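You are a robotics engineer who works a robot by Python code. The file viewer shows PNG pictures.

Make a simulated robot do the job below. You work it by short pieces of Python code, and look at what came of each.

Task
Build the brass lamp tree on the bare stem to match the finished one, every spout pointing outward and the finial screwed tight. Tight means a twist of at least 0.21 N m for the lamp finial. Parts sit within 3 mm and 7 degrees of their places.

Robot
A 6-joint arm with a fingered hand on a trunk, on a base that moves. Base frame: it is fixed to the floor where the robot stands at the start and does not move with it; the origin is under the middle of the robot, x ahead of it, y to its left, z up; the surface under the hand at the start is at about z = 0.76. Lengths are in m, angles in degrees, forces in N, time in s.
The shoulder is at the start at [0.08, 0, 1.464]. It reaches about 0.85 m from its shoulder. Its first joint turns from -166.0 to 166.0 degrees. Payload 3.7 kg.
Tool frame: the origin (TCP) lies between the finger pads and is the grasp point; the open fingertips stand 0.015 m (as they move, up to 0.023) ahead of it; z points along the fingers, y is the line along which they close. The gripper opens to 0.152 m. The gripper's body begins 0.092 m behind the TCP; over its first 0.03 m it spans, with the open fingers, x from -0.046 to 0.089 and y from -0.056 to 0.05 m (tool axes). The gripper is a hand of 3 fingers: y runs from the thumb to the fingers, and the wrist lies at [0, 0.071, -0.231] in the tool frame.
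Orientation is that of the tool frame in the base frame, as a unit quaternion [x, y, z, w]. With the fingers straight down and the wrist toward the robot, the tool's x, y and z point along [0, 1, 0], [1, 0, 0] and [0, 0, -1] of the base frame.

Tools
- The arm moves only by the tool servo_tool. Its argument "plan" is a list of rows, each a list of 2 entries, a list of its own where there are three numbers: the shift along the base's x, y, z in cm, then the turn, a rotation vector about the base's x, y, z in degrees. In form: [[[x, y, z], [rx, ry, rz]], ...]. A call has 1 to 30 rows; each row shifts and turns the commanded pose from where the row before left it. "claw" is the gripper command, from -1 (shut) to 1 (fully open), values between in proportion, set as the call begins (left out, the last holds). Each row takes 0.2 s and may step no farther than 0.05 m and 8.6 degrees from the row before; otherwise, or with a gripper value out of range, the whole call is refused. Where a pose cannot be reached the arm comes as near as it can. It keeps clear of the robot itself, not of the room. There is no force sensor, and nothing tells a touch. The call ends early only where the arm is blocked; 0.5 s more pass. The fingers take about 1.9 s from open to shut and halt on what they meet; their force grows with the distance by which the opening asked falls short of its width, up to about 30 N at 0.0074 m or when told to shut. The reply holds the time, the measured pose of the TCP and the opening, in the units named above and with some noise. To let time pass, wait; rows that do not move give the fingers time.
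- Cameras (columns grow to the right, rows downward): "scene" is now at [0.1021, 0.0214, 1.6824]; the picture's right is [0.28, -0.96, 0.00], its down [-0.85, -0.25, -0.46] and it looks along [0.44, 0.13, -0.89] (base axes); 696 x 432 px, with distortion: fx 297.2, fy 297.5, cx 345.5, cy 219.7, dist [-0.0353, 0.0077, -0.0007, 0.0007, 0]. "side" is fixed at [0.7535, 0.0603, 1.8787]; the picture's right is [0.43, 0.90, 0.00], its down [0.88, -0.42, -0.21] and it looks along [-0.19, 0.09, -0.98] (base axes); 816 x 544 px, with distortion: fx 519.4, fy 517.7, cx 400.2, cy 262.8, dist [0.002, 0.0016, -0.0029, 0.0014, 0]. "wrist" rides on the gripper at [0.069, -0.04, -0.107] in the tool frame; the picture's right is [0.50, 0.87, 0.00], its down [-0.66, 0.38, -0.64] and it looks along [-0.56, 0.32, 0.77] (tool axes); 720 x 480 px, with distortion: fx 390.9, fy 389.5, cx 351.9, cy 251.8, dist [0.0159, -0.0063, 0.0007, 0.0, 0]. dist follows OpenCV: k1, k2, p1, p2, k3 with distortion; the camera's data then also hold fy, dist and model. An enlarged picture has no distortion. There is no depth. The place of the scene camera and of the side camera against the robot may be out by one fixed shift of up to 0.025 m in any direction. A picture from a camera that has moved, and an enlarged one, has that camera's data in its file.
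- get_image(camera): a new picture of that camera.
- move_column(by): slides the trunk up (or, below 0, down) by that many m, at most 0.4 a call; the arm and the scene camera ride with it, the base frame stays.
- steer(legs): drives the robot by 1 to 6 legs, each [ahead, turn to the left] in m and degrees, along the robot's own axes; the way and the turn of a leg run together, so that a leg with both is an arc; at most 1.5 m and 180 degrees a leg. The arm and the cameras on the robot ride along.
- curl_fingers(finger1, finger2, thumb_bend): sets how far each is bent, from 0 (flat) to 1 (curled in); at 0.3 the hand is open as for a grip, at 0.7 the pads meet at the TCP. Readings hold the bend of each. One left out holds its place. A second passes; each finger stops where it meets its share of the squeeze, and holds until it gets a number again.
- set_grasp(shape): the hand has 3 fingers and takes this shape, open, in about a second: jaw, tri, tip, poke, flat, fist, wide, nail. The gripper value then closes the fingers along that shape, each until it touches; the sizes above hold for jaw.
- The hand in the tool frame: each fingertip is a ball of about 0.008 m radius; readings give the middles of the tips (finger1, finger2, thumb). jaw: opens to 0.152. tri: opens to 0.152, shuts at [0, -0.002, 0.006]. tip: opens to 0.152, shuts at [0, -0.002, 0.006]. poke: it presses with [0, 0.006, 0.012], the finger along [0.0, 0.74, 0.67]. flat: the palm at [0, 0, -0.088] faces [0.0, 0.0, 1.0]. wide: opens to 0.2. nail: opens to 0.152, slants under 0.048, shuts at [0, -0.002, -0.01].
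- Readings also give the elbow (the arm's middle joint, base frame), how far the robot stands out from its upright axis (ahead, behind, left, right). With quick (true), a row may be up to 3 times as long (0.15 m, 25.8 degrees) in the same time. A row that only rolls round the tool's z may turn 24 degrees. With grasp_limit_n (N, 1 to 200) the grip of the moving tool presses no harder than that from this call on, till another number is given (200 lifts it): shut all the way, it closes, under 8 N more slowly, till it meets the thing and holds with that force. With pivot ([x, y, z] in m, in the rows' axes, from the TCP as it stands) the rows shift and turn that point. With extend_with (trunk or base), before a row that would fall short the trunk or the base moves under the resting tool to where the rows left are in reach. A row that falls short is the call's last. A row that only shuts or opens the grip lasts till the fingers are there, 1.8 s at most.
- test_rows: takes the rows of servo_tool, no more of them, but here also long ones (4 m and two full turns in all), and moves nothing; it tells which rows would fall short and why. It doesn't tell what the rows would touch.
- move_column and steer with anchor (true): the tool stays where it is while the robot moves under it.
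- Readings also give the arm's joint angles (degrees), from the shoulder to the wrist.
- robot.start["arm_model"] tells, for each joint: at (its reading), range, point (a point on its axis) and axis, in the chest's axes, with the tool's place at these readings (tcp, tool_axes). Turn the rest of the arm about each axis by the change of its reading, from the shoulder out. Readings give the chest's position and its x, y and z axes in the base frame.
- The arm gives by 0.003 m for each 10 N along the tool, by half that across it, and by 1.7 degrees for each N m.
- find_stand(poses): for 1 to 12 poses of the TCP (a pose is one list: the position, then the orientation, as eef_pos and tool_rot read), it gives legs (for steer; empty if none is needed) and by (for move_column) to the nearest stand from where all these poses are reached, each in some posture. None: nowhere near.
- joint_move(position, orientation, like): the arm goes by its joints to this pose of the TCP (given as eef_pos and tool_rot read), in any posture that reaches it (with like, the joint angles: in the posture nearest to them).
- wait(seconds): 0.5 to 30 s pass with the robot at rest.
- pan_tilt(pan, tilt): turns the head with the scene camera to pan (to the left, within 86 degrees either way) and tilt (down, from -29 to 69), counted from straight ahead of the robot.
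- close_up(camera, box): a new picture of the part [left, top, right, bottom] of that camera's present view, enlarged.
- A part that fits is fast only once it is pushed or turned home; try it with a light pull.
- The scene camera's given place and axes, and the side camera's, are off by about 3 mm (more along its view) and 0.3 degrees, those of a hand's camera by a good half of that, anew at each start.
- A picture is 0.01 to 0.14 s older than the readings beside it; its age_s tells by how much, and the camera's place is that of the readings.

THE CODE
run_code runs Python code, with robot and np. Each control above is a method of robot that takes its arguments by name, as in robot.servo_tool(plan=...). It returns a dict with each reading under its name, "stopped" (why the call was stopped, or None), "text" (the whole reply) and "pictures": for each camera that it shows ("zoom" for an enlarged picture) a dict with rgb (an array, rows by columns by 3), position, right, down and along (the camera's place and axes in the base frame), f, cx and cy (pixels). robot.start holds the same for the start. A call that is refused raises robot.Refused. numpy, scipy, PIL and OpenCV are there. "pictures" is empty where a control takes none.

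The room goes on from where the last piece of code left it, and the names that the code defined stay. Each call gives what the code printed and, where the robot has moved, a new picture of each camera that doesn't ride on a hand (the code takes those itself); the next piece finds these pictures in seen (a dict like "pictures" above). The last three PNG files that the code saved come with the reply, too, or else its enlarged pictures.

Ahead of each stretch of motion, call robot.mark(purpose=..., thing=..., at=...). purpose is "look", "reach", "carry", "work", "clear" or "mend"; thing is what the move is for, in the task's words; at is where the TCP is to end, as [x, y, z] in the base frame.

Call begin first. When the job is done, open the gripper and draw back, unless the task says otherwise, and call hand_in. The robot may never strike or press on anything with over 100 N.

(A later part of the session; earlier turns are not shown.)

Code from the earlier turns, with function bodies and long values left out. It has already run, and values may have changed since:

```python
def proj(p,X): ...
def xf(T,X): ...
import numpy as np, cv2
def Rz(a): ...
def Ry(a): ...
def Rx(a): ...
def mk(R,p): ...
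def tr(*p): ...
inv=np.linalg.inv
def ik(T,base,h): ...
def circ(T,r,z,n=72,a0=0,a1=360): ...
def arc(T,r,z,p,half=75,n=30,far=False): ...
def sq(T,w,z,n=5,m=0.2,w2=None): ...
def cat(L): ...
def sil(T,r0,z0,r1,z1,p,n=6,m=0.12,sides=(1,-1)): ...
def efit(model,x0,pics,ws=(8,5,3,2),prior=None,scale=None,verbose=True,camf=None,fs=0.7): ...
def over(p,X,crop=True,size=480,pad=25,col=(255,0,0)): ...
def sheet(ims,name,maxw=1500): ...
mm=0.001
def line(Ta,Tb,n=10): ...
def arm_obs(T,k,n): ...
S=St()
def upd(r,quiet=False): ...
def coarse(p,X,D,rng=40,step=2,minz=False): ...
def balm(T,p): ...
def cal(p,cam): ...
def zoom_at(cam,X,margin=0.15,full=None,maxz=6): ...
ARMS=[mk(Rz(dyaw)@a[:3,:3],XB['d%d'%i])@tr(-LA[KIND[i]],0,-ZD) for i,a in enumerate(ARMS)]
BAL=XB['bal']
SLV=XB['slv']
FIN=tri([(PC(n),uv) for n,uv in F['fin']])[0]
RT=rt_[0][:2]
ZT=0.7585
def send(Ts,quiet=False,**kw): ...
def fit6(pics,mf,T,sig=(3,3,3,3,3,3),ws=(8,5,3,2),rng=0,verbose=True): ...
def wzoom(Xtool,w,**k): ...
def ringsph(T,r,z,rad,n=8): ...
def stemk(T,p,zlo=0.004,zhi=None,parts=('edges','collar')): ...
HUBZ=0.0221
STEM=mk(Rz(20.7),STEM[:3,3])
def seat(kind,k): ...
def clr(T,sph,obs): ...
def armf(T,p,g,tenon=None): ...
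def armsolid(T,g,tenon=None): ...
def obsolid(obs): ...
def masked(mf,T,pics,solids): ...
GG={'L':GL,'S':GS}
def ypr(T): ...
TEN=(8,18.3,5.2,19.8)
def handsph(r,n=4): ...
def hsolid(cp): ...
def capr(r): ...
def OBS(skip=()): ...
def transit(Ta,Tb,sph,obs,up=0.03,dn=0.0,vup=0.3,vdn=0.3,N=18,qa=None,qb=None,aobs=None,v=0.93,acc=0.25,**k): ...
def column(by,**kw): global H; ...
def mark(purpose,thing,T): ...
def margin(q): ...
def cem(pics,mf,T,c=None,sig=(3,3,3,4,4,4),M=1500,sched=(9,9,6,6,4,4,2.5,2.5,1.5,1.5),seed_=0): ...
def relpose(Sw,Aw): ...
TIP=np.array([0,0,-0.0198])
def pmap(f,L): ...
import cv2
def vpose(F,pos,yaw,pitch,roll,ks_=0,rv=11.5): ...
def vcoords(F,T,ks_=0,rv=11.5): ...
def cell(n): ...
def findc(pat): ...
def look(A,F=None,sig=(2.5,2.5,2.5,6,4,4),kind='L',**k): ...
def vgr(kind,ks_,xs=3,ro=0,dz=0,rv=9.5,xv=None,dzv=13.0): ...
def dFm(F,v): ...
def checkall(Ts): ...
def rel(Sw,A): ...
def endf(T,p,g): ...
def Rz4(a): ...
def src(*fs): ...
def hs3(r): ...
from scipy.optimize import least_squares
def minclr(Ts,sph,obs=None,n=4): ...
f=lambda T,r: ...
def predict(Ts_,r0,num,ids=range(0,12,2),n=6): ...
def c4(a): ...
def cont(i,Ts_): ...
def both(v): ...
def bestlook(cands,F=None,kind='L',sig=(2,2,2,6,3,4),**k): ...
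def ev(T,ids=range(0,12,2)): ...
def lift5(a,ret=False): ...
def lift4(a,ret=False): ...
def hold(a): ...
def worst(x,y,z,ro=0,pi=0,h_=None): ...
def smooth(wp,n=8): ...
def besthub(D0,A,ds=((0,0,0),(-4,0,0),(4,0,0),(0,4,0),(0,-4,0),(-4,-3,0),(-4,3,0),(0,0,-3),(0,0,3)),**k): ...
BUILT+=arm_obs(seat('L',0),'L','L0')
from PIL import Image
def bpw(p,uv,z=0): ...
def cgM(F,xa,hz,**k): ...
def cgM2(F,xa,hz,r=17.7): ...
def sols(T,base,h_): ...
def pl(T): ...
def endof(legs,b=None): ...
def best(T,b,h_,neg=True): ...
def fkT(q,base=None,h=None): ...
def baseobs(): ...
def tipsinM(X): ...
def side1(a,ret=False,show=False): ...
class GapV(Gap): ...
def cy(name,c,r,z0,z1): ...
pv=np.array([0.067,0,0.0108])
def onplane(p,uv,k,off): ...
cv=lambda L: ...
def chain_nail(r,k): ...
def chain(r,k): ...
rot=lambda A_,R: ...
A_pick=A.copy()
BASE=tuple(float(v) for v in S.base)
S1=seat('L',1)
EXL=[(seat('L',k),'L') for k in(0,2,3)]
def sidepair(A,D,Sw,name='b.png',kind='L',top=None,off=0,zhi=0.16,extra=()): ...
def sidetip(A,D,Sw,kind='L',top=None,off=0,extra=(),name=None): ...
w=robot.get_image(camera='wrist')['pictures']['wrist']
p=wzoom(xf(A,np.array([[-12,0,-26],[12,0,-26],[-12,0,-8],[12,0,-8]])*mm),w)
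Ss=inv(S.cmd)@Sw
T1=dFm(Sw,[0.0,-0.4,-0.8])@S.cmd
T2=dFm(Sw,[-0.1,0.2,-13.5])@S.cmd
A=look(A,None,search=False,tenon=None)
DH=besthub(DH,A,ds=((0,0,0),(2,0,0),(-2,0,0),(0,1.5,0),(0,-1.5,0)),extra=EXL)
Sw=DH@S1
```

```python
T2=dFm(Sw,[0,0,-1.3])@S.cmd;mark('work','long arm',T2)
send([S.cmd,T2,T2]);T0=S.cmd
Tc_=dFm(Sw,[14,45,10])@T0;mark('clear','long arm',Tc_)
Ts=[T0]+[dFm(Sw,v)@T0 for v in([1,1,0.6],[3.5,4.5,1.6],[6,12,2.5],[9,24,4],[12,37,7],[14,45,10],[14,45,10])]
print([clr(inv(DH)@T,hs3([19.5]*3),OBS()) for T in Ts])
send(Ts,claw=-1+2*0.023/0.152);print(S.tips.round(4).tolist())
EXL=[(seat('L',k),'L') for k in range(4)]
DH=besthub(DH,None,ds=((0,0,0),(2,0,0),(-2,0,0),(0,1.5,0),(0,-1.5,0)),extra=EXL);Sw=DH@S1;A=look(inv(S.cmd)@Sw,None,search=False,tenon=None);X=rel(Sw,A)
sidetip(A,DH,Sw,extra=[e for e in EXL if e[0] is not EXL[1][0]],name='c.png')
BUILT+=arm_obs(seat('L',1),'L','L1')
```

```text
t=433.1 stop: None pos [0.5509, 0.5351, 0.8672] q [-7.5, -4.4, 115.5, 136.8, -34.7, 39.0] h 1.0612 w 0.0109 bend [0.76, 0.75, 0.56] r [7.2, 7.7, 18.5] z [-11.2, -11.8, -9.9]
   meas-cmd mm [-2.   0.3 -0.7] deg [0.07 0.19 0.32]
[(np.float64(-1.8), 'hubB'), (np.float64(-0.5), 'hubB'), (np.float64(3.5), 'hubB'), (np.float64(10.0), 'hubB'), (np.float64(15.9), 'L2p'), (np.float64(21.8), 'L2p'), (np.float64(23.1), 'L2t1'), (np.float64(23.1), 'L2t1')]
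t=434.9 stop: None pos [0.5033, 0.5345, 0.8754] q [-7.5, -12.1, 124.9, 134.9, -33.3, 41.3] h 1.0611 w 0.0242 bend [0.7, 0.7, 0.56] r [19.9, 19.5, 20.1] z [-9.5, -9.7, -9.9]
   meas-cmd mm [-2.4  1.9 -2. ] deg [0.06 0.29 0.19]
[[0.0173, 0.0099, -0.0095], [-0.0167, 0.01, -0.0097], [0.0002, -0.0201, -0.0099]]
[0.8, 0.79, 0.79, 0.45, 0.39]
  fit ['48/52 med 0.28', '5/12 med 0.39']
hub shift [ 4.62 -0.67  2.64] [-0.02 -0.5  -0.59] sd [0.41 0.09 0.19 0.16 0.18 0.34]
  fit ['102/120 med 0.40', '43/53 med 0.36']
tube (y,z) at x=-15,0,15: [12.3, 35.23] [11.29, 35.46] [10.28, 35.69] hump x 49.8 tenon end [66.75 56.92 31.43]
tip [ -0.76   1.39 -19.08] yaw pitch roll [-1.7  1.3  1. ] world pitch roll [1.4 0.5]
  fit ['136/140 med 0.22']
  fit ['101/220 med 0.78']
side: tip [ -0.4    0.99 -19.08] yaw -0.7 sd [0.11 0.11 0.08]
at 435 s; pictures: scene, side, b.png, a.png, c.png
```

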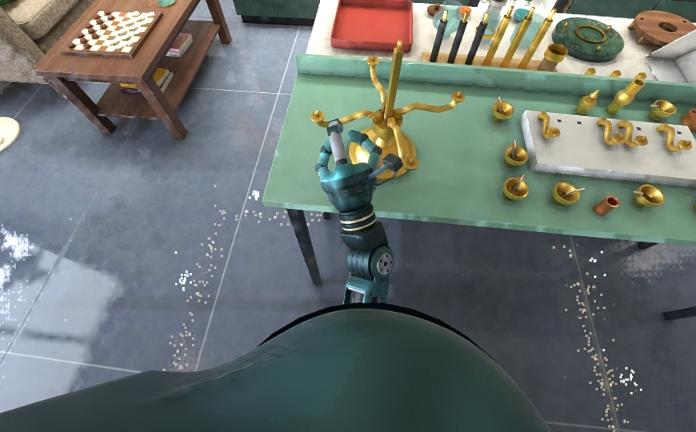

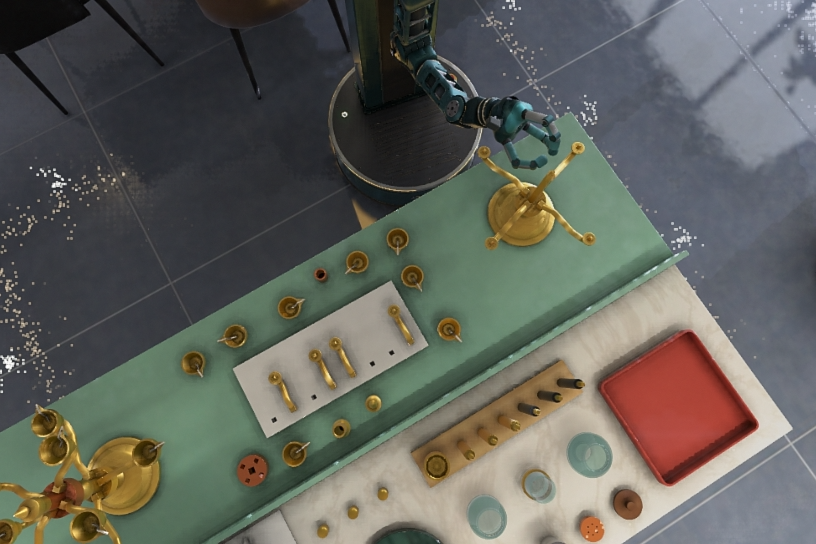

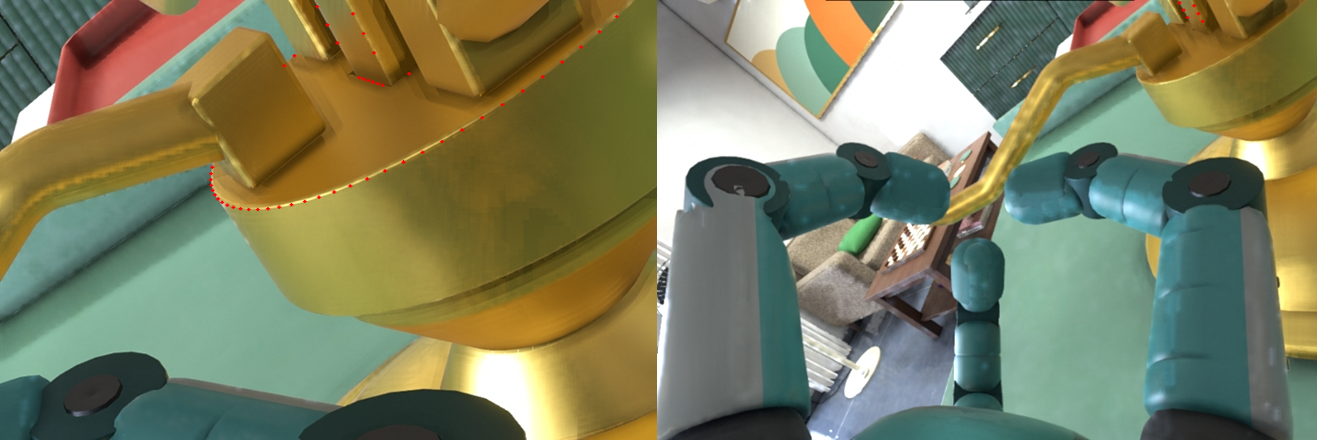

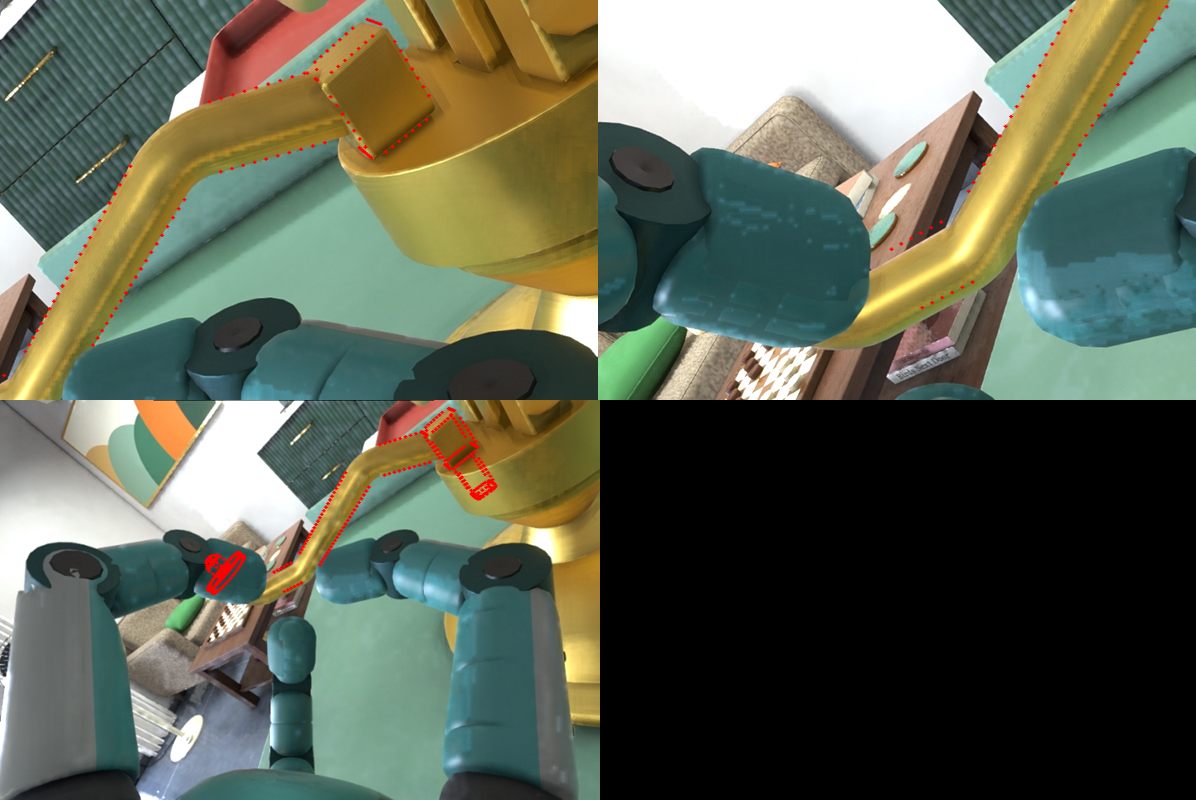

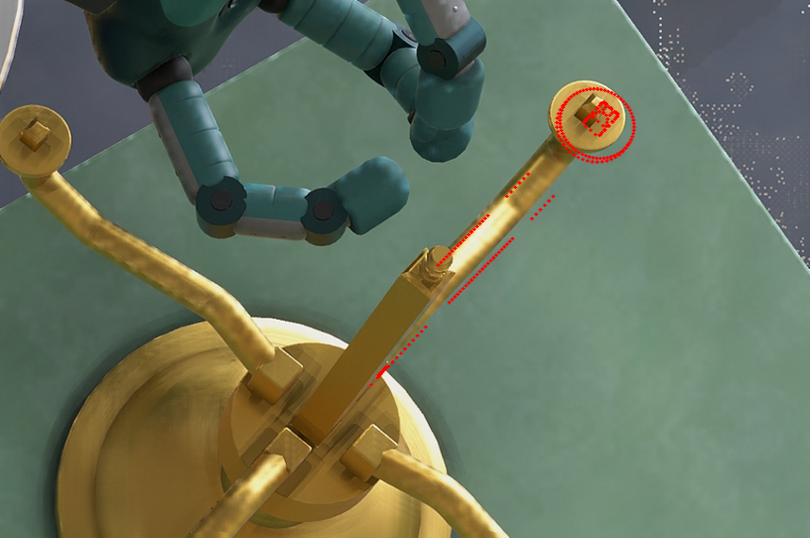

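```python
def treecheck(items,name='c.png',top=None,off=0):
    z=zoom_at('side',xf(STEM,np.array([[.15,0,.05],[-.15,0,.05],[0,.15,.05],[0,-.15,.05]])),margin=0.03);e1,e2=np.array(z['right']),np.array(z['down']);top=HUBZ if top is None else top;Ht=STEM@tr(0,0,top);pts=[]
    st=obsolid([('s','b',STEM@tr(0,0,0.088),np.array([.0064,.0064,.088]))]);sol=[armsolid(T_,GG[k_]) for T_,k_ in items]
    for T_,k_ in items:
        g=GG[k_];zz=zoom_at('side',xf(T_,np.array([[-.02,0,0],[g[0]*mm+0.02,0,0.04]])),margin=0.1);mf0=lambda T,p:endf(T,p,g);T1=tr(coarse(zz,*mf0(T_,zz),rng=30))@T_
        x,sd=efit(lambda x,p:mf0(tr((x[0]*e1+x[1]*e2)*mm)@T1,p),[0,0],[zz],ws=(5,3,2),verbose=False);T1=tr((x[0]*e1+x[1]*e2)*mm)@T1
        d=T1[:3,3]-T_[:3,3];ray=xf(T_,[g[0]*mm,0,0.034])[0]-zz['position'];d=d-ray*d[2]/ray[2];print(k_,round(ypr(T_)[0]),'disc off (radial, tangential)',(T_[:3,:3].T@d*1000).round(2)[:2],'ray',(T_[:3,:3].T@ray/-ray[2]).round(2)[:2]);pts.append(mf0(T1,z)[0])
    sheet([over(z,np.concatenate(pts),crop=False,size=600)],name)
treecheck(EXL)
```

```text
L 21 disc off (radial, tangential) [0.51 1.97] ray [0.09 0.44]
L 111 disc off (radial, tangential) [-0.27  2.93] ray [0.58 0.05]
L -159 disc off (radial, tangential) [0.37 3.52] ray [ 0.18 -0.44]
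L -69 disc off (radial, tangential) [1.91 2.65] ray [-0.31 -0.05]
at 435 s; pictures: c.png
```

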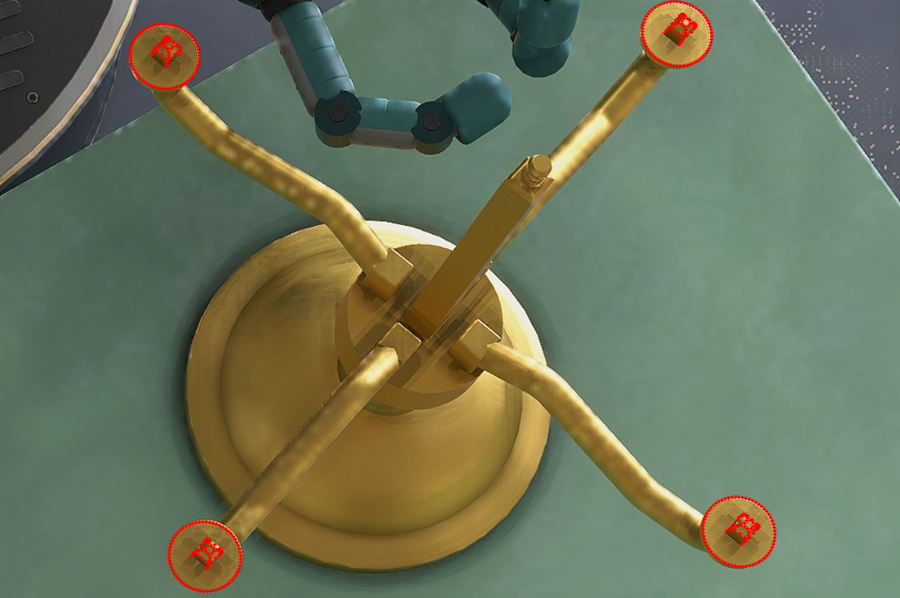

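```python
NAIL=False
for ks_ in(0,2):
    for xs in(-2,1,3): G,rs=vgr('S',ks_,xs,0,rv=10.5,dzv=13.5);print(ks_,xs,rs,vcoords(np.eye(4),G,ks_))
HS=(1.479,1.43,1.38,1.32,1.25)
def mgb(T,b,hs=HS,up=0.03):
    v=[min(best(T,b,h_)[0],best(tr(0,0,up)@T,b,h_)[0]) for h_ in hs];i=int(np.argmax(v));return int(v[i]),hs[i]
GS=lambda ks_,ro=0,p=39,yw=0:vpose(np.eye(4),[20,ro*0.22,10],yw,p,ro,ks_)
edge=lambda y:0.455-0.079*(y+0.1)
def row(b):
    o=[]
    for T0 in [ARMS[0],ARMS[6]]+[seat('S',k) for k in range(4)]:
        o.append(' '.join('%3d'%max(-9,max(mgb(T0@GS(ks_,ro),b)[0] for ro in(-12,0,12))) for ks_ in range(3)))
    return b,' | '.join(o)
bs=[(round(edge(y)-dx,3),y,hd) for y in(0.0,0.1,0.2,0.3,0.45) for hd,dx in((54,0.075),(0,0.02),(0,0.1),(-30,0.06))]
print('stand: rack0 | rack6 | S0 | S1 | S2 | S3   (stop f1 f2 thumb)')
for r in pmap(row,bs): print(*r)
```

```text
0 -2 19.0 [19.7  0.   9.5 -0.6 38.5  1.8]
0 1 16.75 [19.7  0.   9.4 -0.7 42.9  1.8]
0 3 15.25 [19.6  0.   9.4 -0.8 46.2  1.8]
2 -2 18.5 [19.7  0.   9.5  0.  36.4  0. ]
2 1 16.25 [19.7  0.   9.4  0.  40.6  0. ]
2 3 14.75 [19.7  0.   9.4  0.  43.8  0. ]
stand: rack0 | rack6 | S0 | S1 | S2 | S3   (stop f1 f2 thumb)
(0.372, 0.0, 54)  43  25   9 |  27  61  42 |   2   3  -9 |  14  -9  -4 |  13   9   4 |  -9  18  -1
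(0.427, 0.0, 0)  -9  31  29 |  21  50  30 |  -9   3  -9 |   9  -9  -9 |  26   3  38 |  -9  29  12
(0.347, 0.0, 0)   8  26  44 |  28  51  52 |  -9  -9  -9 |  14   0  -6 |  18   9  27 |  -6  22   5
(0.387, 0.0, -30)  47  31  46 |  28  16  32 |  -9  -9  -9 |  15  -7  -9 |  24   8  37 |  -2  27  10
(0.364, 0.1, 54)  38  48  47 |  17  55  37 |   2   0  -9 |  16  -9  -5 |   2   7  -9 |  -9   9  -9
(0.419, 0.1, 0)  15  20  25 |  21  54  29 |   4  10  -9 |   7  -9  -9 |  19   2  25 |  -9  20   1
(0.339, 0.1, 0)  25  19  -2 |  19  59  44 |   3   3  -9 |  13  -9  -5 |  11  10  24 |  -9  15  -4
(0.379, 0.1, -30)   6  33  41 |  24  57  42 |   0   3  -9 |  12  -9  -7 |  15   6  29 |  -9  21   1
(0.356, 0.2, 54)  29  57  51 |   9  48  34 |  -1  -9  -9 |  14  -9  -3 |  -9  -9  21 |  -9  -1  -9
(0.411, 0.2, 0)  28   3  31 |  14  46  28 |  -8  -4  -9 |   3  -9  -9 |   4   5  19 |  -9  12  -6
(0.331, 0.2, 0)  33  17  49 |  12  61  39 |   0  -4  -9 |  15  -9  -4 |  -1   9  -9 |  -9   5  -9
(0.371, 0.2, -30)  20   9   9 |  17  61  37 |   0   0  -9 |  11  -9  -8 |  10  10  20 |  -9  12  -7
(0.348, 0.3, 54)  23  58  41 |  -9  43  -9 |   0  -9  -9 |  -9  -9  -3 |  -9   4  -7 |  -9   4  -9
(0.403, 0.3, 0)  21  53  30 |   4  43  26 |  -9  -9  -9 |   3  -9  -9 |  -9  -6  -9 |  -9   5  -9
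(0.323, 0.3, 0)  27  61  51 |   1  56  33 |  -2  -9  -9 |  15  -9  -2 |  -9   6  -8 |  -9   3  -9
(0.363, 0.3, -30)  27  26  39 |   5  54  32 |  -5  -9  -9 |  12  -9  -6 |  -5   4  -9 |  -9   0  -9
(0.337, 0.45, 54)   5  50  35 |  -9  -9  -9 |   1  -9  -9 |   0  -9  -9 |  -9   3  -9 |  -9  -9  -9
(0.392, 0.45, 0)  14  48  29 |  -9  -1  -9 |  -3  -9  -9 |   2  -9  -9 |  -9   3  -9 |  -9  -9  -9
(0.312, 0.45, 0)  10  60  39 |  -9  -9  -9 |   7  -9  -9 |  -7  -9  -9 |  -9   9  -6 |  -9  -5  -9
(0.352, 0.45, -30)  16  61  38 |  -9  20  -9 |   0  -9  -9 |   3  -9  -9 |  -9   7  -6 |  -9  -3  -9
at 435 s; pictures: none, as the robot has not moved
```

```python
def bestseat(k,b,ks_s,hs=(1.479,1.44,1.40,1.35)):
    o=[]
    for ks_ in ks_s:
        for ro in(-18,-9,0,9,18):
            m,h_=mgb(seat('S',k)@GS(ks_,ro),b,hs,up=0.025);o.append((m,ks_,ro,h_))
    return max(o,key=lambda a:min(a[0],20)-abs(a[2])*0.15)
def row2(b): return b,[bestseat(0,b,(0,1)),bestseat(1,b,(0,)),bestseat(2,b,(0,2)),bestseat(3,b,(1,))]
bs=[(round(edge(y)-dx,3),y,hd) for y in(0.03,0.06,0.09,0.12,0.15) for hd,dx in((4.5,0.0),(4.5,0.02),(4.5,0.04),(4.5,0.06))]
R_=pmap(row2,bs)
for r in sorted(R_,key=lambda r:-min(x[0] for x in r[1])): print(r)
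```

```text
((0.4, 0.09, 4.5), [(12, 1, -9, 1.479), (10, 0, -9, 1.35), (24, 2, 0, 1.479), (21, 1, 0, 1.44)])
((0.42, 0.09, 4.5), [(11, 1, 0, 1.479), (8, 0, -9, 1.35), (24, 2, 0, 1.479), (23, 1, 0, 1.44)])
((0.445, 0.03, 4.5), [(6, 1, 0, 1.4), (6, 0, 0, 1.35), (25, 0, 0, 1.479), (29, 1, 0, 1.479)])
((0.425, 0.03, 4.5), [(6, 1, 18, 1.35), (8, 0, 0, 1.35), (23, 0, 0, 1.479), (27, 1, 0, 1.44)])
((0.422, 0.06, 4.5), [(10, 1, 0, 1.44), (6, 0, 0, 1.35), (21, 0, 0, 1.479), (25, 1, 0, 1.44)])
((0.44, 0.09, 4.5), [(11, 1, 0, 1.479), (6, 0, -9, 1.35), (25, 2, 0, 1.479), (24, 1, 0, 1.44)])
((0.438, 0.12, 4.5), [(6, 1, 0, 1.479), (6, 0, -9, 1.35), (22, 2, 0, 1.479), (22, 1, 0, 1.44)])
((0.418, 0.12, 4.5), [(6, 1, 0, 1.479), (6, 0, 0, 1.4), (22, 2, 0, 1.479), (20, 1, 0, 1.44)])
((0.398, 0.12, 4.5), [(6, 1, 0, 1.479), (9, 0, 0, 1.4), (22, 2, 0, 1.479), (18, 1, 0, 1.44)])
((0.378, 0.12, 4.5), [(6, 1, 0, 1.479), (10, 0, 0, 1.4), (22, 2, 0, 1.479), (16, 1, 0, 1.44)])
((0.442, 0.06, 4.5), [(10, 1, 0, 1.44), (5, 0, 0, 1.35), (21, 0, 0, 1.479), (26, 1, 0, 1.479)])
((0.382, 0.06, 4.5), [(5, 1, 0, 1.4), (11, 0, -9, 1.35), (27, 2, 0, 1.479), (21, 1, 0, 1.44)])
((0.38, 0.09, 4.5), [(5, 1, 0, 1.44), (10, 0, 0, 1.4), (24, 2, 0, 1.479), (19, 1, 0, 1.44)])
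((0.405, 0.03, 4.5), [(4, 1, 0, 1.35), (10, 0, 0, 1.35), (21, 0, 0, 1.479), (26, 1, 0, 1.44)])
((0.402, 0.06, 4.5), [(4, 1, 0, 1.4), (9, 0, -9, 1.35), (20, 0, 0, 1.479), (24, 1, 0, 1.44)])
((0.385, 0.03, 4.5), [(2, 1, 0, 1.35), (10, 0, 0, 1.35), (31, 2, 0, 1.479), (24, 1, 0, 1.44)])
((0.435, 0.15, 4.5), [(2, 1, 0, 1.479), (4, 0, 0, 1.4), (20, 2, 0, 1.479), (18, 1, 0, 1.44)])
((0.415, 0.15, 4.5), [(1, 1, 0, 1.479), (6, 0, 0, 1.4), (20, 2, 0, 1.479), (17, 1, 0, 1.44)])
((0.395, 0.15, 4.5), [(1, 1, 0, 1.479), (7, 0, 0, 1.4), (20, 2, 0, 1.479), (14, 1, 0, 1.44)])
((0.375, 0.15, 4.5), [(1, 1, 0, 1.479), (11, 0, 18, 1.479), (20, 2, 0, 1.479), (12, 1, 0, 1.44)])
at 435 s; pictures: none, as the robot has not moved
```

```python
z=robot.close_up(camera='side',box=[310,0,520,140])['pictures']['zoom'];Image.fromarray(z['rgb']).save('a.png');ZC2=z
print(BASE,S.r['stands out'])
```

```text
(0.0027, 0.4423, -5.952324396864134) [0.507, 0.268, 0.304, 0.304]
at 435 s; pictures: a.png
```

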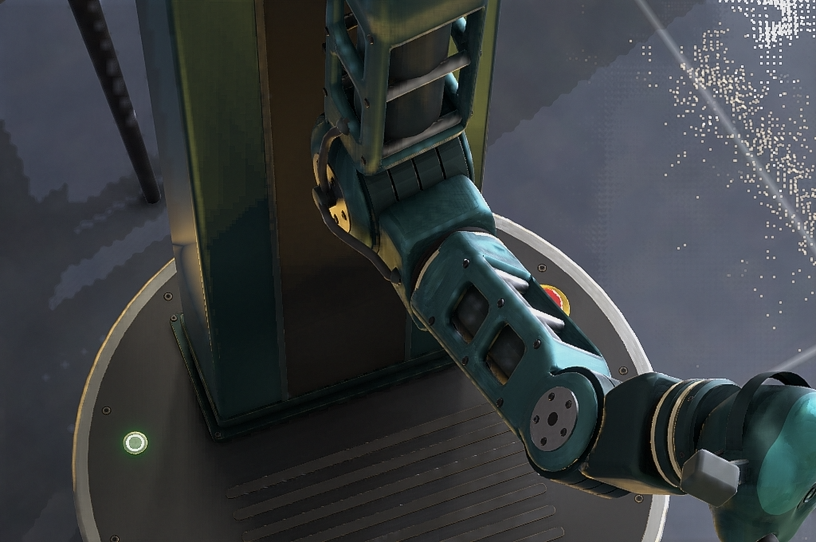

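```python
Bf=mk(Rz(BASE[2]),[BASE[0],BASE[1],0])
for z_ in(0.24,0.28,0.32): print(z_,xf(inv(Bf),bpw(ZC2,[(220,420),(405,360),(185,320),(75,460),(668,480)],z_)).round(3)[:,:2].tolist())
def colclr(legs,b=None,fx=-0.045,hw=0.125):
    b=b or BASE;out=[]
    for a,d in legs:
        for u in np.linspace(0,1,21):
            c=endof([[a*u,d*u]],b)
            for p in((fx,hw),(fx,-hw),(-0.19,hw),(-0.19,-hw)): X=np.array(c[:2])+Rz(c[2])[:2,:2]@p;out.append((edge(X[1])-X[0])*0.997)
        b=endof([[a,d]],b)
    return round(min(out),3)
def route(tgt,d0,b=None):
    def f(x):
        b_=b or BASE;x_,y_,t=b_
        for a,d in([x[0],x[1]],[x[2],tgt[2]-b_[2]-x[1]]):
            ch=a*np.sinc(d/360);x_+=ch*np.cos(np.radians(t+d/2));y_+=ch*np.sin(np.radians(t+d/2));t+=d
        return [x_-tgt[0],y_-tgt[1],x[0]-d0]
    x=least_squares(f,[d0,-60,0.4]).x;return [[round(x[0],3),round(x[1],1)],[round(x[2],3),round(tgt[2]-(b or BASE)[2]-x[1],1)]]
NB=(0.400,0.088,4.5)
for d0 in(0,0.15,0.25): L_=route(NB,d0);print(L_,endof(L_),colclr(L_))
def topT(c,az,lean=0,laz=0):
    """hand pointing down on c, thumb toward azimuth az, leaning by lean toward azimuth laz (wrist side)"""
    return mk(Rz(laz)@Ry(lean)@Rz(-laz)@Rz(az-90)@Rx(180),c)
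print(topT([0,0,0],0)[:3,1],BAL,SLV,FIN)
cb_=np.array([0.8147,-0.1001,0.835]);cs_=lambda z:np.r_[STEM[:2,3],z]
for lean,lrel in((0,0),(12,0),(12,180),(12,90),(12,-90)):
    print('lean',lean,lrel,'pick',[mgb(topT(cb_,az,lean,az+lrel),NB,(1.479,),0.06)[0] for az in range(0,360,30)],'\n     place',[min(mgb(topT(cs_(z),az,lean,az+lrel),NB,(1.479,),0)[0] for z in(0.935,1.02,1.105)) for az in range(0,360,30)])
```

```text
0.24 [[-0.091, -0.111], [-0.091, 0.063], [-0.194, -0.109], [-0.098, -0.244], [0.096, 0.241]]
0.28 [[-0.07, -0.116], [-0.069, 0.054], [-0.17, -0.114], [-0.076, -0.246], [0.113, 0.228]]
0.32 [[-0.048, -0.121], [-0.048, 0.045], [-0.146, -0.119], [-0.055, -0.247], [0.13, 0.215]]
[[np.float64(0.0), np.float64(-82.0)], [np.float64(0.595), np.float64(92.5)]] (np.float64(0.4), np.float64(0.088), np.float64(4.5)) 0.085
[[np.float64(0.15), np.float64(-79.3)], [np.float64(0.438), np.float64(89.7)]] (np.float64(0.4), np.float64(0.087), np.float64(4.4)) 0.086
[[np.float64(0.25), np.float64(-77.5)], [np.float64(0.333), np.float64(87.9)]] (np.float64(0.4), np.float64(0.088), np.float64(4.4)) 0.086
[-1. -0.  0.] [ 0.8147 -0.1001  0.8435] [ 0.5053 -0.0105  0.7946] [ 0.7991 -0.0222  0.8232]
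lean 0 0 pick [33, 35, 18, 5, -99, -99, -99, 5, 18, 35, 33, -7] 
     place [-7, 5, 4, 2, 5, -6, -20, -35, -48, -49, -36, -21]
lean 12 0 pick [25, 34, 21, 9, 0, -3, 0, 9, 21, 34, 25, -7] 
     place [-11, -2, 3, 2, -1, -10, -22, -35, -45, -46, -35, -23]
lean 12 180 pick [46, 35, 11, -99, -99, -99, -99, -99, 11, 35, 46, -7] 
     place [-2, 13, 7, 5, 14, -1, -18, -35, -50, -50, -36, -19]
lean 12 90 pick [28, 45, 24, 7, -2, -99, -99, -99, -99, 23, 36, 1] 
     place [-10, 1, 0, 3, 11, 0, -15, -31, -46, -50, -39, -24]
lean 12 -90 pick [36, 23, -99, -99, -99, -99, -2, 7, 25, 45, 28, 1] 
     place [-1, 10, 6, 0, 2, -9, -23, -38, -50, -46, -32, -16]
at 435 s; pictures: none, as the robot has not moved
```

```python
NAIL=True;print(min(clr(tr(0,0,z)@inv(DH)@S.cmd,hs3([20]*3),OBS()) for z in np.arange(0,0.3,0.01)));NAIL=False
robot.mark(purpose='reach',thing='brass baluster',at=[0.8147,-0.1001,0.835])
column(0.4)
L_=route(NB,0.2,tuple(S.base));print(L_)
r=robot.steer(legs=[[float(a),float(d)] for a,d in L_]);upd(r);print(r['robot x, y, heading'],S.base,r['trunk travel left (down, up)'])
BASE=tuple(float(v) for v in S.base);H=round(float(S.h),4);S.cmd=S.T.copy()
```

```text
(np.float64(21.2), 'L2t1')
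t=440.1 stop: None pos [0.5047, 0.5335, 1.2753] q [-7.5, -12.1, 124.7, 135.1, -33.5, 41.1] h 1.4610 w 0.0242 bend [0.7, 0.7, 0.56] r [19.9, 19.5, 20.1] z [-9.5, -9.7, -9.9]
H 1.4613 1.461 [-0.001   0.0009 -0.0021]
[[np.float64(0.2), np.float64(-78.6)], [np.float64(0.386), np.float64(89.0)]]
t=448.1 stop: None pos [0.8787, 0.2777, 1.2763] q [-7.3, -12.0, 124.7, 135.1, -33.6, 41.2] h 1.4608 w 0.0241 bend [0.7, 0.7, 0.56] r [19.9, 19.5, 20.1] z [-9.5, -9.7, -9.9]
[0.4026, 0.0869, 5.2] (np.float64(0.4039), np.float64(0.0895), np.float64(5.261344413567249)) [-0.821, 0.019]
at 448 s; pictures: scene, side
```

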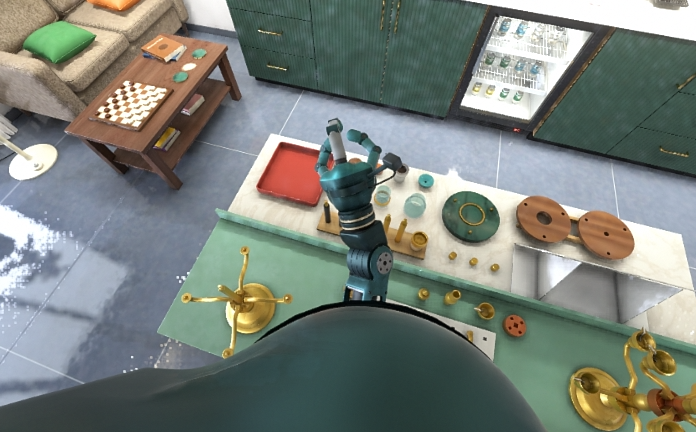

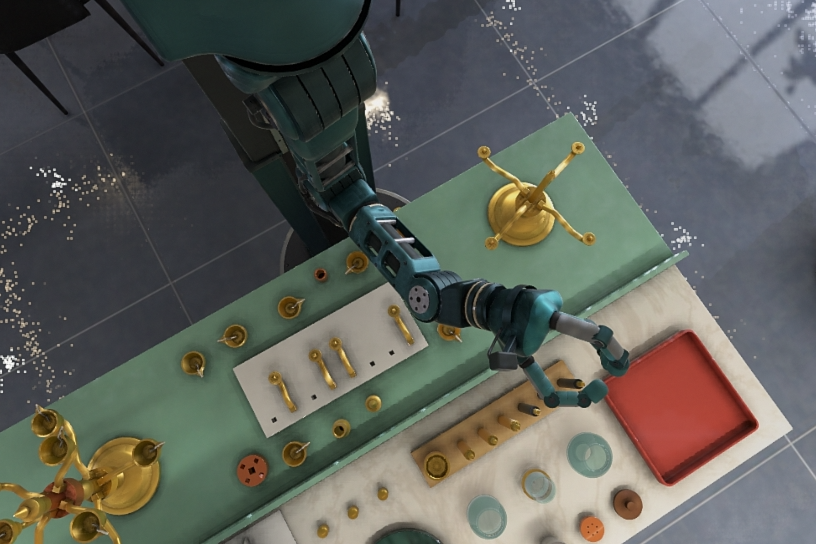

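```python
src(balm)
z1=robot.close_up(camera='scene',box=[410,270,540,350])['pictures']['zoom'];z2=robot.close_up(camera='scene',box=[536,322,696,432])['pictures']['zoom'];z3=robot.close_up(camera='side',box=[0,400,190,544])['pictures']['zoom']
sheet([Image.fromarray(z['rgb']) for z in(z1,z2)],'a.png',maxw=1400);Image.fromarray(z3['rgb']).save('b.png')
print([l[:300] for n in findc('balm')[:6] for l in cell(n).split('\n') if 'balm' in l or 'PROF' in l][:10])
```

```text
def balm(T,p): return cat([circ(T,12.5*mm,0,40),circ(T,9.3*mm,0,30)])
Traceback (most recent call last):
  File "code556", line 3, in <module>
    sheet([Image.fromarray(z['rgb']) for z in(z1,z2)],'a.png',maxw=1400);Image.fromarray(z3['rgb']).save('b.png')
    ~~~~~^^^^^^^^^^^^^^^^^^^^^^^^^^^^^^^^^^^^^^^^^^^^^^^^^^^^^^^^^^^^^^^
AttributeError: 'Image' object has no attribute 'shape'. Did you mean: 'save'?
at 448 s; pictures: 1443_zoom.png, 1444_zoom.png, 1445_zoom.png
```

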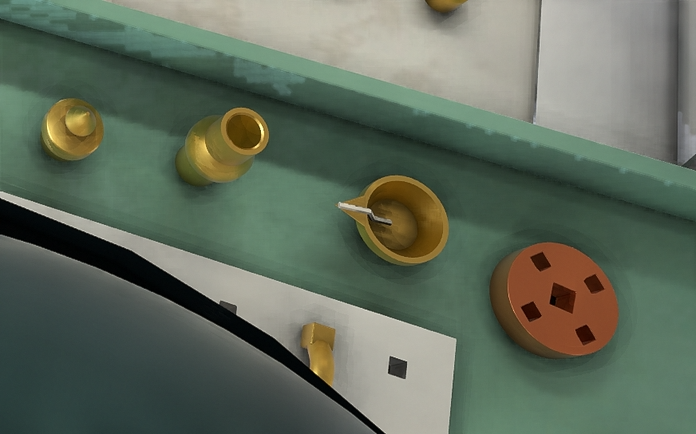

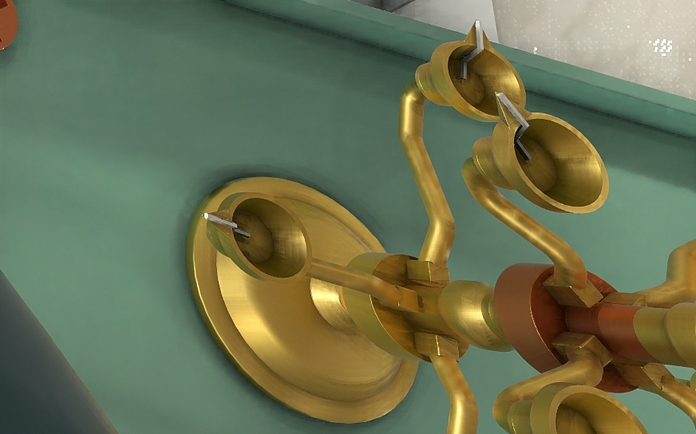

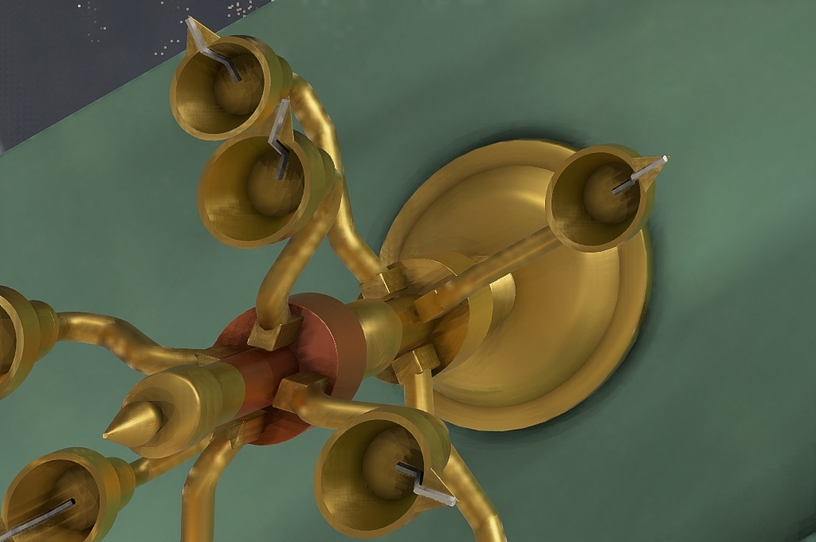

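```python
z1c,z2c=cal(z1,'scene'),cal(z2,'scene');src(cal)
def rings(c,prof): return np.concatenate([circ(tr(c[0],c[1],c[2]+z*mm),r*mm,0,40)[0] for r,z in prof])
cb0=np.r_[BAL[:2],ZT];cr0=np.r_[RT,0.8606]
zb=cal(robot.close_up(camera='scene',box=[425,278,541,350])['pictures']['zoom'],'scene')
i1=over(zb,rings(cb0,[(12.5,0),(18,42.5),(12.5,85)]),crop=False,size=860);i2=over(z2c,rings(cr0,[(12.5,0),(18,42.5),(30,85)]),crop=False,size=860)
Image.fromarray(np.concatenate([np.array(i1)[0:400,50:650],np.array(i2)[430:830,700:1300]],1)).save('a.png')
```

```text
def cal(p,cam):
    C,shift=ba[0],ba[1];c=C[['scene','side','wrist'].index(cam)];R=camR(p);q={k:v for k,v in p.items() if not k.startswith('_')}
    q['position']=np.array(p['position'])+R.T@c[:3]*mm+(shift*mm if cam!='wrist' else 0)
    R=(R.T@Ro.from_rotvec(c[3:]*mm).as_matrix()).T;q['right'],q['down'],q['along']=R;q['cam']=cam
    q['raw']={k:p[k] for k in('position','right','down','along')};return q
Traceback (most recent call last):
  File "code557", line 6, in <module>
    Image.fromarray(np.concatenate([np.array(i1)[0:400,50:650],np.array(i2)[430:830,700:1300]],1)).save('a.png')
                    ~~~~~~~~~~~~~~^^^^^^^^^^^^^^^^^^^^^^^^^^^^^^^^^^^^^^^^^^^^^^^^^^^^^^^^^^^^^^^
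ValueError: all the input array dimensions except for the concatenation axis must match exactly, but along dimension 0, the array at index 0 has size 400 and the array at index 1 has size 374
at 448 s; pictures: 1446_zoom.png
```

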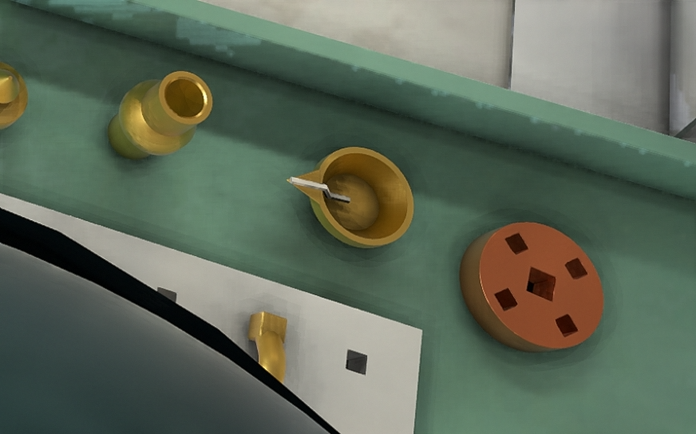

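```python
def crop(p,X,size=480,pad=1.4):
    u=proj(p,X);c=(u.min(0)+u.max(0))/2;h=(u.max(0)-u.min(0)).max()/2*pad;k=size/(2*h);M=np.array([[k,0,size/2-k*c[0]],[0,k,size/2-k*c[1]]]);im=cv2.warpAffine(p['rgb'],M,(size,size),flags=cv2.INTER_CUBIC)
    for v in u*k+M[:,2]: cv2.circle(im,(int(round(v[0]*16)),int(round(v[1]*16))),16,(255,0,0),-1,cv2.LINE_AA,4)
    return im
Image.fromarray(np.concatenate([crop(zb,rings(cb0,[(12.5,0),(18,42.5),(12.5,85)])),crop(z2c,rings(cr0,[(12.5,0),(18,42.5),(30,85)]))],1)).save('a.png')
```

```text
at 448 s; pictures: a.png
```

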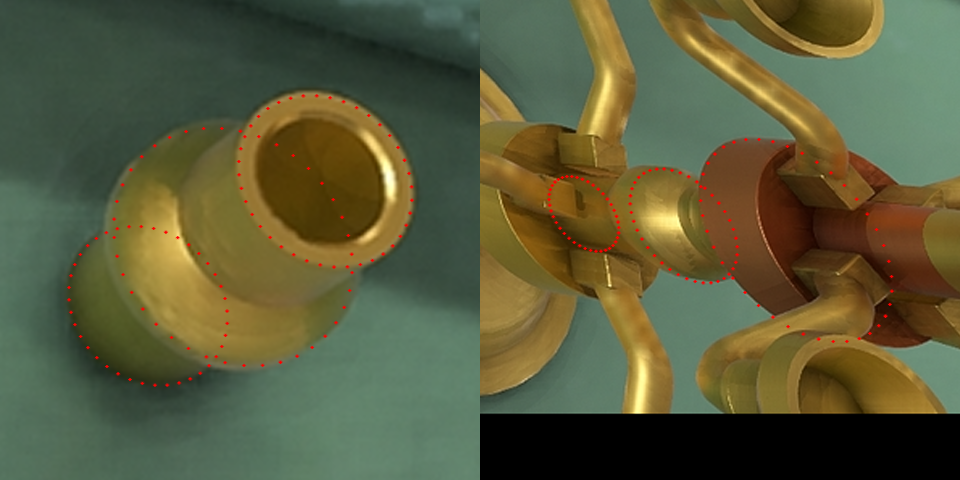

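```python
HH=1.478
for lean in(10,15,20):
  for lrel in(180,150,210):
    o=[]
    for az in(20,30,40,50,100,110,120,130):
        v=[best(topT(cs_(z),az,lean,az+lrel),BASE,HH) for z in(0.936,1.02,1.10)];o.append((az,int(min(a[0] for a in v)),int(v[0][1][5]) if v[0][1] is not None else None))
    print(lean,lrel,o)
for az in(0,15,30,280,295,310): print(az,[best(topT(cb_+[0,0,z],az,15,az+180),BASE,HH) for z in(0,0.06)])
```

```text
10 180 [(20, 7, -108), (30, 12, -116), (40, 16, -126), (50, 14, -137), (100, 13, 141), (110, 16, 129), (120, 13, 119), (130, 8, 111)]
10 150 [(20, 4, -111), (30, 9, -119), (40, 13, -128), (50, 13, -138), (100, 12, 145), (110, 14, 131), (120, 15, 119), (130, 10, 110)]
10 210 [(20, 8, -107), (30, 13, -116), (40, 14, -127), (50, 13, -140), (100, 11, 141), (110, 15, 131), (120, 10, 122), (130, 6, 114)]
15 180 [(20, 10, -104), (30, 15, -111), (40, 16, -120), (50, 13, -131), (100, 12, 136), (110, 15, 123), (120, 17, 114), (130, 11, 106)]
15 150 [(20, 6, -109), (30, 11, -116), (40, 16, -124), (50, 14, -133), (100, 10, 141), (110, 12, 126), (120, 14, 114), (130, 14, 104)]
15 210 [(20, 12, -102), (30, 15, -111), (40, 12, -122), (50, 10, -136), (100, 12, 136), (110, 18, 127), (120, 13, 118), (130, 7, 111)]
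20 180 [(20, 12, -100), (30, 19, -106), (40, 15, -114), (50, 12, -124), (100, 11, 128), (110, 14, 117), (120, 18, 108), (130, 14, 102)]
20 150 [(20, 7, -107), (30, 13, -113), (40, 19, -120), (50, 16, -128), (100, 8, 137), (110, 10, 119), (120, 12, 107), (130, 16, 98)]
20 210 [(20, 16, -96), (30, 13, -104), (40, 11, -115), (50, 9, -131), (100, 14, 131), (110, 20, 122), (120, 15, 115), (130, 9, 109)]
0 [(np.float64(65.4614659700951), array([ 49.3408,   0.464 ,  75.4534,  54.0548, -44.7382, 106.5385])), (np.float64(51.593283874922236), array([ 49.3408,  -2.2552,  91.9886,  44.9489, -53.7641, 120.4067]))]
15 [(np.float64(55.637370746565836), array([ 53.1787,   5.3075,  69.5772,  57.9561, -59.3626,  92.5653])), (np.float64(47.44079251498198), array([ 53.1787,   2.323 ,  86.7939,  52.0989, -67.5592, 105.5957]))]
30 [(np.float64(42.985640783174944), array([ 55.0559,  11.4495,  61.2916,  57.9512, -72.0144,  81.1716])), (np.float64(34.658308752141224), array([ 55.0559,   7.8822,  79.8445,  54.862 , -80.3417,  94.0168]))]
280 [(np.float64(52.44775933119414), array([ 18.199 ,   6.6464,  67.851 , -58.2179, -62.5522, -89.7724])), (np.float64(44.299722794367895), array([  18.199 ,    3.5606,   85.3075,  -53.0619,  -70.7003, -102.6896]))]
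295 [(np.float64(66.69299710367285), array([  21.5562,    1.4735,   74.2762,  -55.5062,  -48.307 , -102.7855])), (np.float64(55.570953416388434), array([  21.5562,   -1.2888,   90.932 ,  -47.184 ,  -57.0342, -116.429 ]))]
310 [(np.float64(49.33022854604425), array([  26.934 ,   -2.1588,   78.3961,  -45.2291,  -33.1959, -122.6698])), (np.float64(35.32847629258998), array([  26.934 ,   -4.7939,   94.6628,  -34.1995,  -43.7506, -136.6715]))]
at 448 s; pictures: none, as the robot has not moved
```

```python
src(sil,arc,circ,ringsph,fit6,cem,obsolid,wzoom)
def hover(Tg,up,obs=None,r=30,upv=0.0,clear=0.025,mg_=8,like=None,N=16,dn=0.015,v=0.93):
    Th=tr(0,0,up)@Tg if np.isscalar(up) else tr(*up)@Tg;s_,_=ik(Th,BASE,H);s_=[q for q in s_ if q[4]<0 and margin(q)>0];qb=min(s_,key=lambda q:np.abs(q-(S.q if like is None else like)).sum());sp=handsph(r*mm);ob=obs or OBS()
    Ts=transit(S.cmd,Th,sp,ob,up=upv,dn=dn,clear=clear,mg=mg_,qb=qb,N=N,v=v);mc=minclr(Ts[2:],sp,ob);print(len(Ts),mc,qb.round(0));t=checkall(Ts);return Ts,('every row' in t),mc[0]
TB=topT(cb_,20,15,205)
column(round(1.478-H,4));r=robot.set_grasp(shape='jaw');upd(r)
Ts,ok,mc=hover(TB,0.042,r=34);print([(T[:3,3]*1000).round(0).tolist() for T in Ts[::3]]);print(S.Q[::3].round(0))
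```

```text
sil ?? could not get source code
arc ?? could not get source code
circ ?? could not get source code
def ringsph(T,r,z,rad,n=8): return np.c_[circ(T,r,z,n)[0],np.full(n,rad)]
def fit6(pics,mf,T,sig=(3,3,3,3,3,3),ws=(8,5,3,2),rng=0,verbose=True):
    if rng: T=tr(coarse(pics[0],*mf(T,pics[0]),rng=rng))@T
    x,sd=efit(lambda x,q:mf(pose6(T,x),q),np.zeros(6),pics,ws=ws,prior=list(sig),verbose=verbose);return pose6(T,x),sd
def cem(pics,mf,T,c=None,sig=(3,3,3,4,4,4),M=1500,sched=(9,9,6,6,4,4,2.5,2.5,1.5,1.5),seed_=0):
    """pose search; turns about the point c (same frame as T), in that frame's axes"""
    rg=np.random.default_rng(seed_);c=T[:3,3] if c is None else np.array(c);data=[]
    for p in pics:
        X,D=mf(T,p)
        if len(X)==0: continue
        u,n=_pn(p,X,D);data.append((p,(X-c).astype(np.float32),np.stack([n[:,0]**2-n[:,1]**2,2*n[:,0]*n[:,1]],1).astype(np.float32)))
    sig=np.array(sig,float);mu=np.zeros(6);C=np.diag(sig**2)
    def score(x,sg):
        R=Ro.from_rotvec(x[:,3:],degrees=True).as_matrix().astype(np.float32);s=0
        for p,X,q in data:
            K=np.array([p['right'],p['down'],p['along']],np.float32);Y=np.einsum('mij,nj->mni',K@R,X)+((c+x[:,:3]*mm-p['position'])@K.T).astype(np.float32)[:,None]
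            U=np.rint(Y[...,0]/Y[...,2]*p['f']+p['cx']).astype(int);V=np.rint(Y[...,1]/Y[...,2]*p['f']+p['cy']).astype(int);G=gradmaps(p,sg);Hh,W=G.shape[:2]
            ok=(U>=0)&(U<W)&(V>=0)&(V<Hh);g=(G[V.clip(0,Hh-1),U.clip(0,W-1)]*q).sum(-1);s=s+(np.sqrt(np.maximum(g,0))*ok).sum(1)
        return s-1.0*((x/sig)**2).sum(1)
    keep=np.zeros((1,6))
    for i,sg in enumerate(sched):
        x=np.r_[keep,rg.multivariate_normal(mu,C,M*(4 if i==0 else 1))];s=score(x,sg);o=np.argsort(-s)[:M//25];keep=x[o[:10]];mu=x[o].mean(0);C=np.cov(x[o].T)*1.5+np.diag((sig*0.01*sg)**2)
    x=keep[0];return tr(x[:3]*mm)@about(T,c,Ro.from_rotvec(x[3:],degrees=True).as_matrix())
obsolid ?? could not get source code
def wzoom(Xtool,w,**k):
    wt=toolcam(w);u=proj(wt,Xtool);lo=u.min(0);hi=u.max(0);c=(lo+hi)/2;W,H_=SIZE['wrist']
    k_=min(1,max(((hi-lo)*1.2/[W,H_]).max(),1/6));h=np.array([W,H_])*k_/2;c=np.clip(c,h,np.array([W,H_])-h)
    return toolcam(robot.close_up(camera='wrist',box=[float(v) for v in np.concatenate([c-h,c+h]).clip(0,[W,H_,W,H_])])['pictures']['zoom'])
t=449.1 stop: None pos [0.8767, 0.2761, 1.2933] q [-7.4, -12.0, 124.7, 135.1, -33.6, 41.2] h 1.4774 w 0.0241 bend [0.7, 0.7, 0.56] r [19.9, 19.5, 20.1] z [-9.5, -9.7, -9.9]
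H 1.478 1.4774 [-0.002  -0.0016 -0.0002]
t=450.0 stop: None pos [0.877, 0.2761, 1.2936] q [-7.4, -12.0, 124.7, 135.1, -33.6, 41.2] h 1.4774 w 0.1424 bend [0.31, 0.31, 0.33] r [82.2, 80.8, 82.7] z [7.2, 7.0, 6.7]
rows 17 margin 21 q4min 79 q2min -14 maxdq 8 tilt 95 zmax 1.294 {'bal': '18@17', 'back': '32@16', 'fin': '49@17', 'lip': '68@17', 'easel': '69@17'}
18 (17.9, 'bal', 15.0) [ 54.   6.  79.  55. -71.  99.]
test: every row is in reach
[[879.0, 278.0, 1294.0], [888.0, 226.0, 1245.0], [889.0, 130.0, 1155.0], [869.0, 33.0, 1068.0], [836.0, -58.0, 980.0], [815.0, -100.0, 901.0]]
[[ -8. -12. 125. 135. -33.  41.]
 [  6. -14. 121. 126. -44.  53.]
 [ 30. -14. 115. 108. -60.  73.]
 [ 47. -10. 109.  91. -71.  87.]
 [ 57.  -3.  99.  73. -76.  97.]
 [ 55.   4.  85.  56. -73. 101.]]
at 450 s; pictures: scene, side
```

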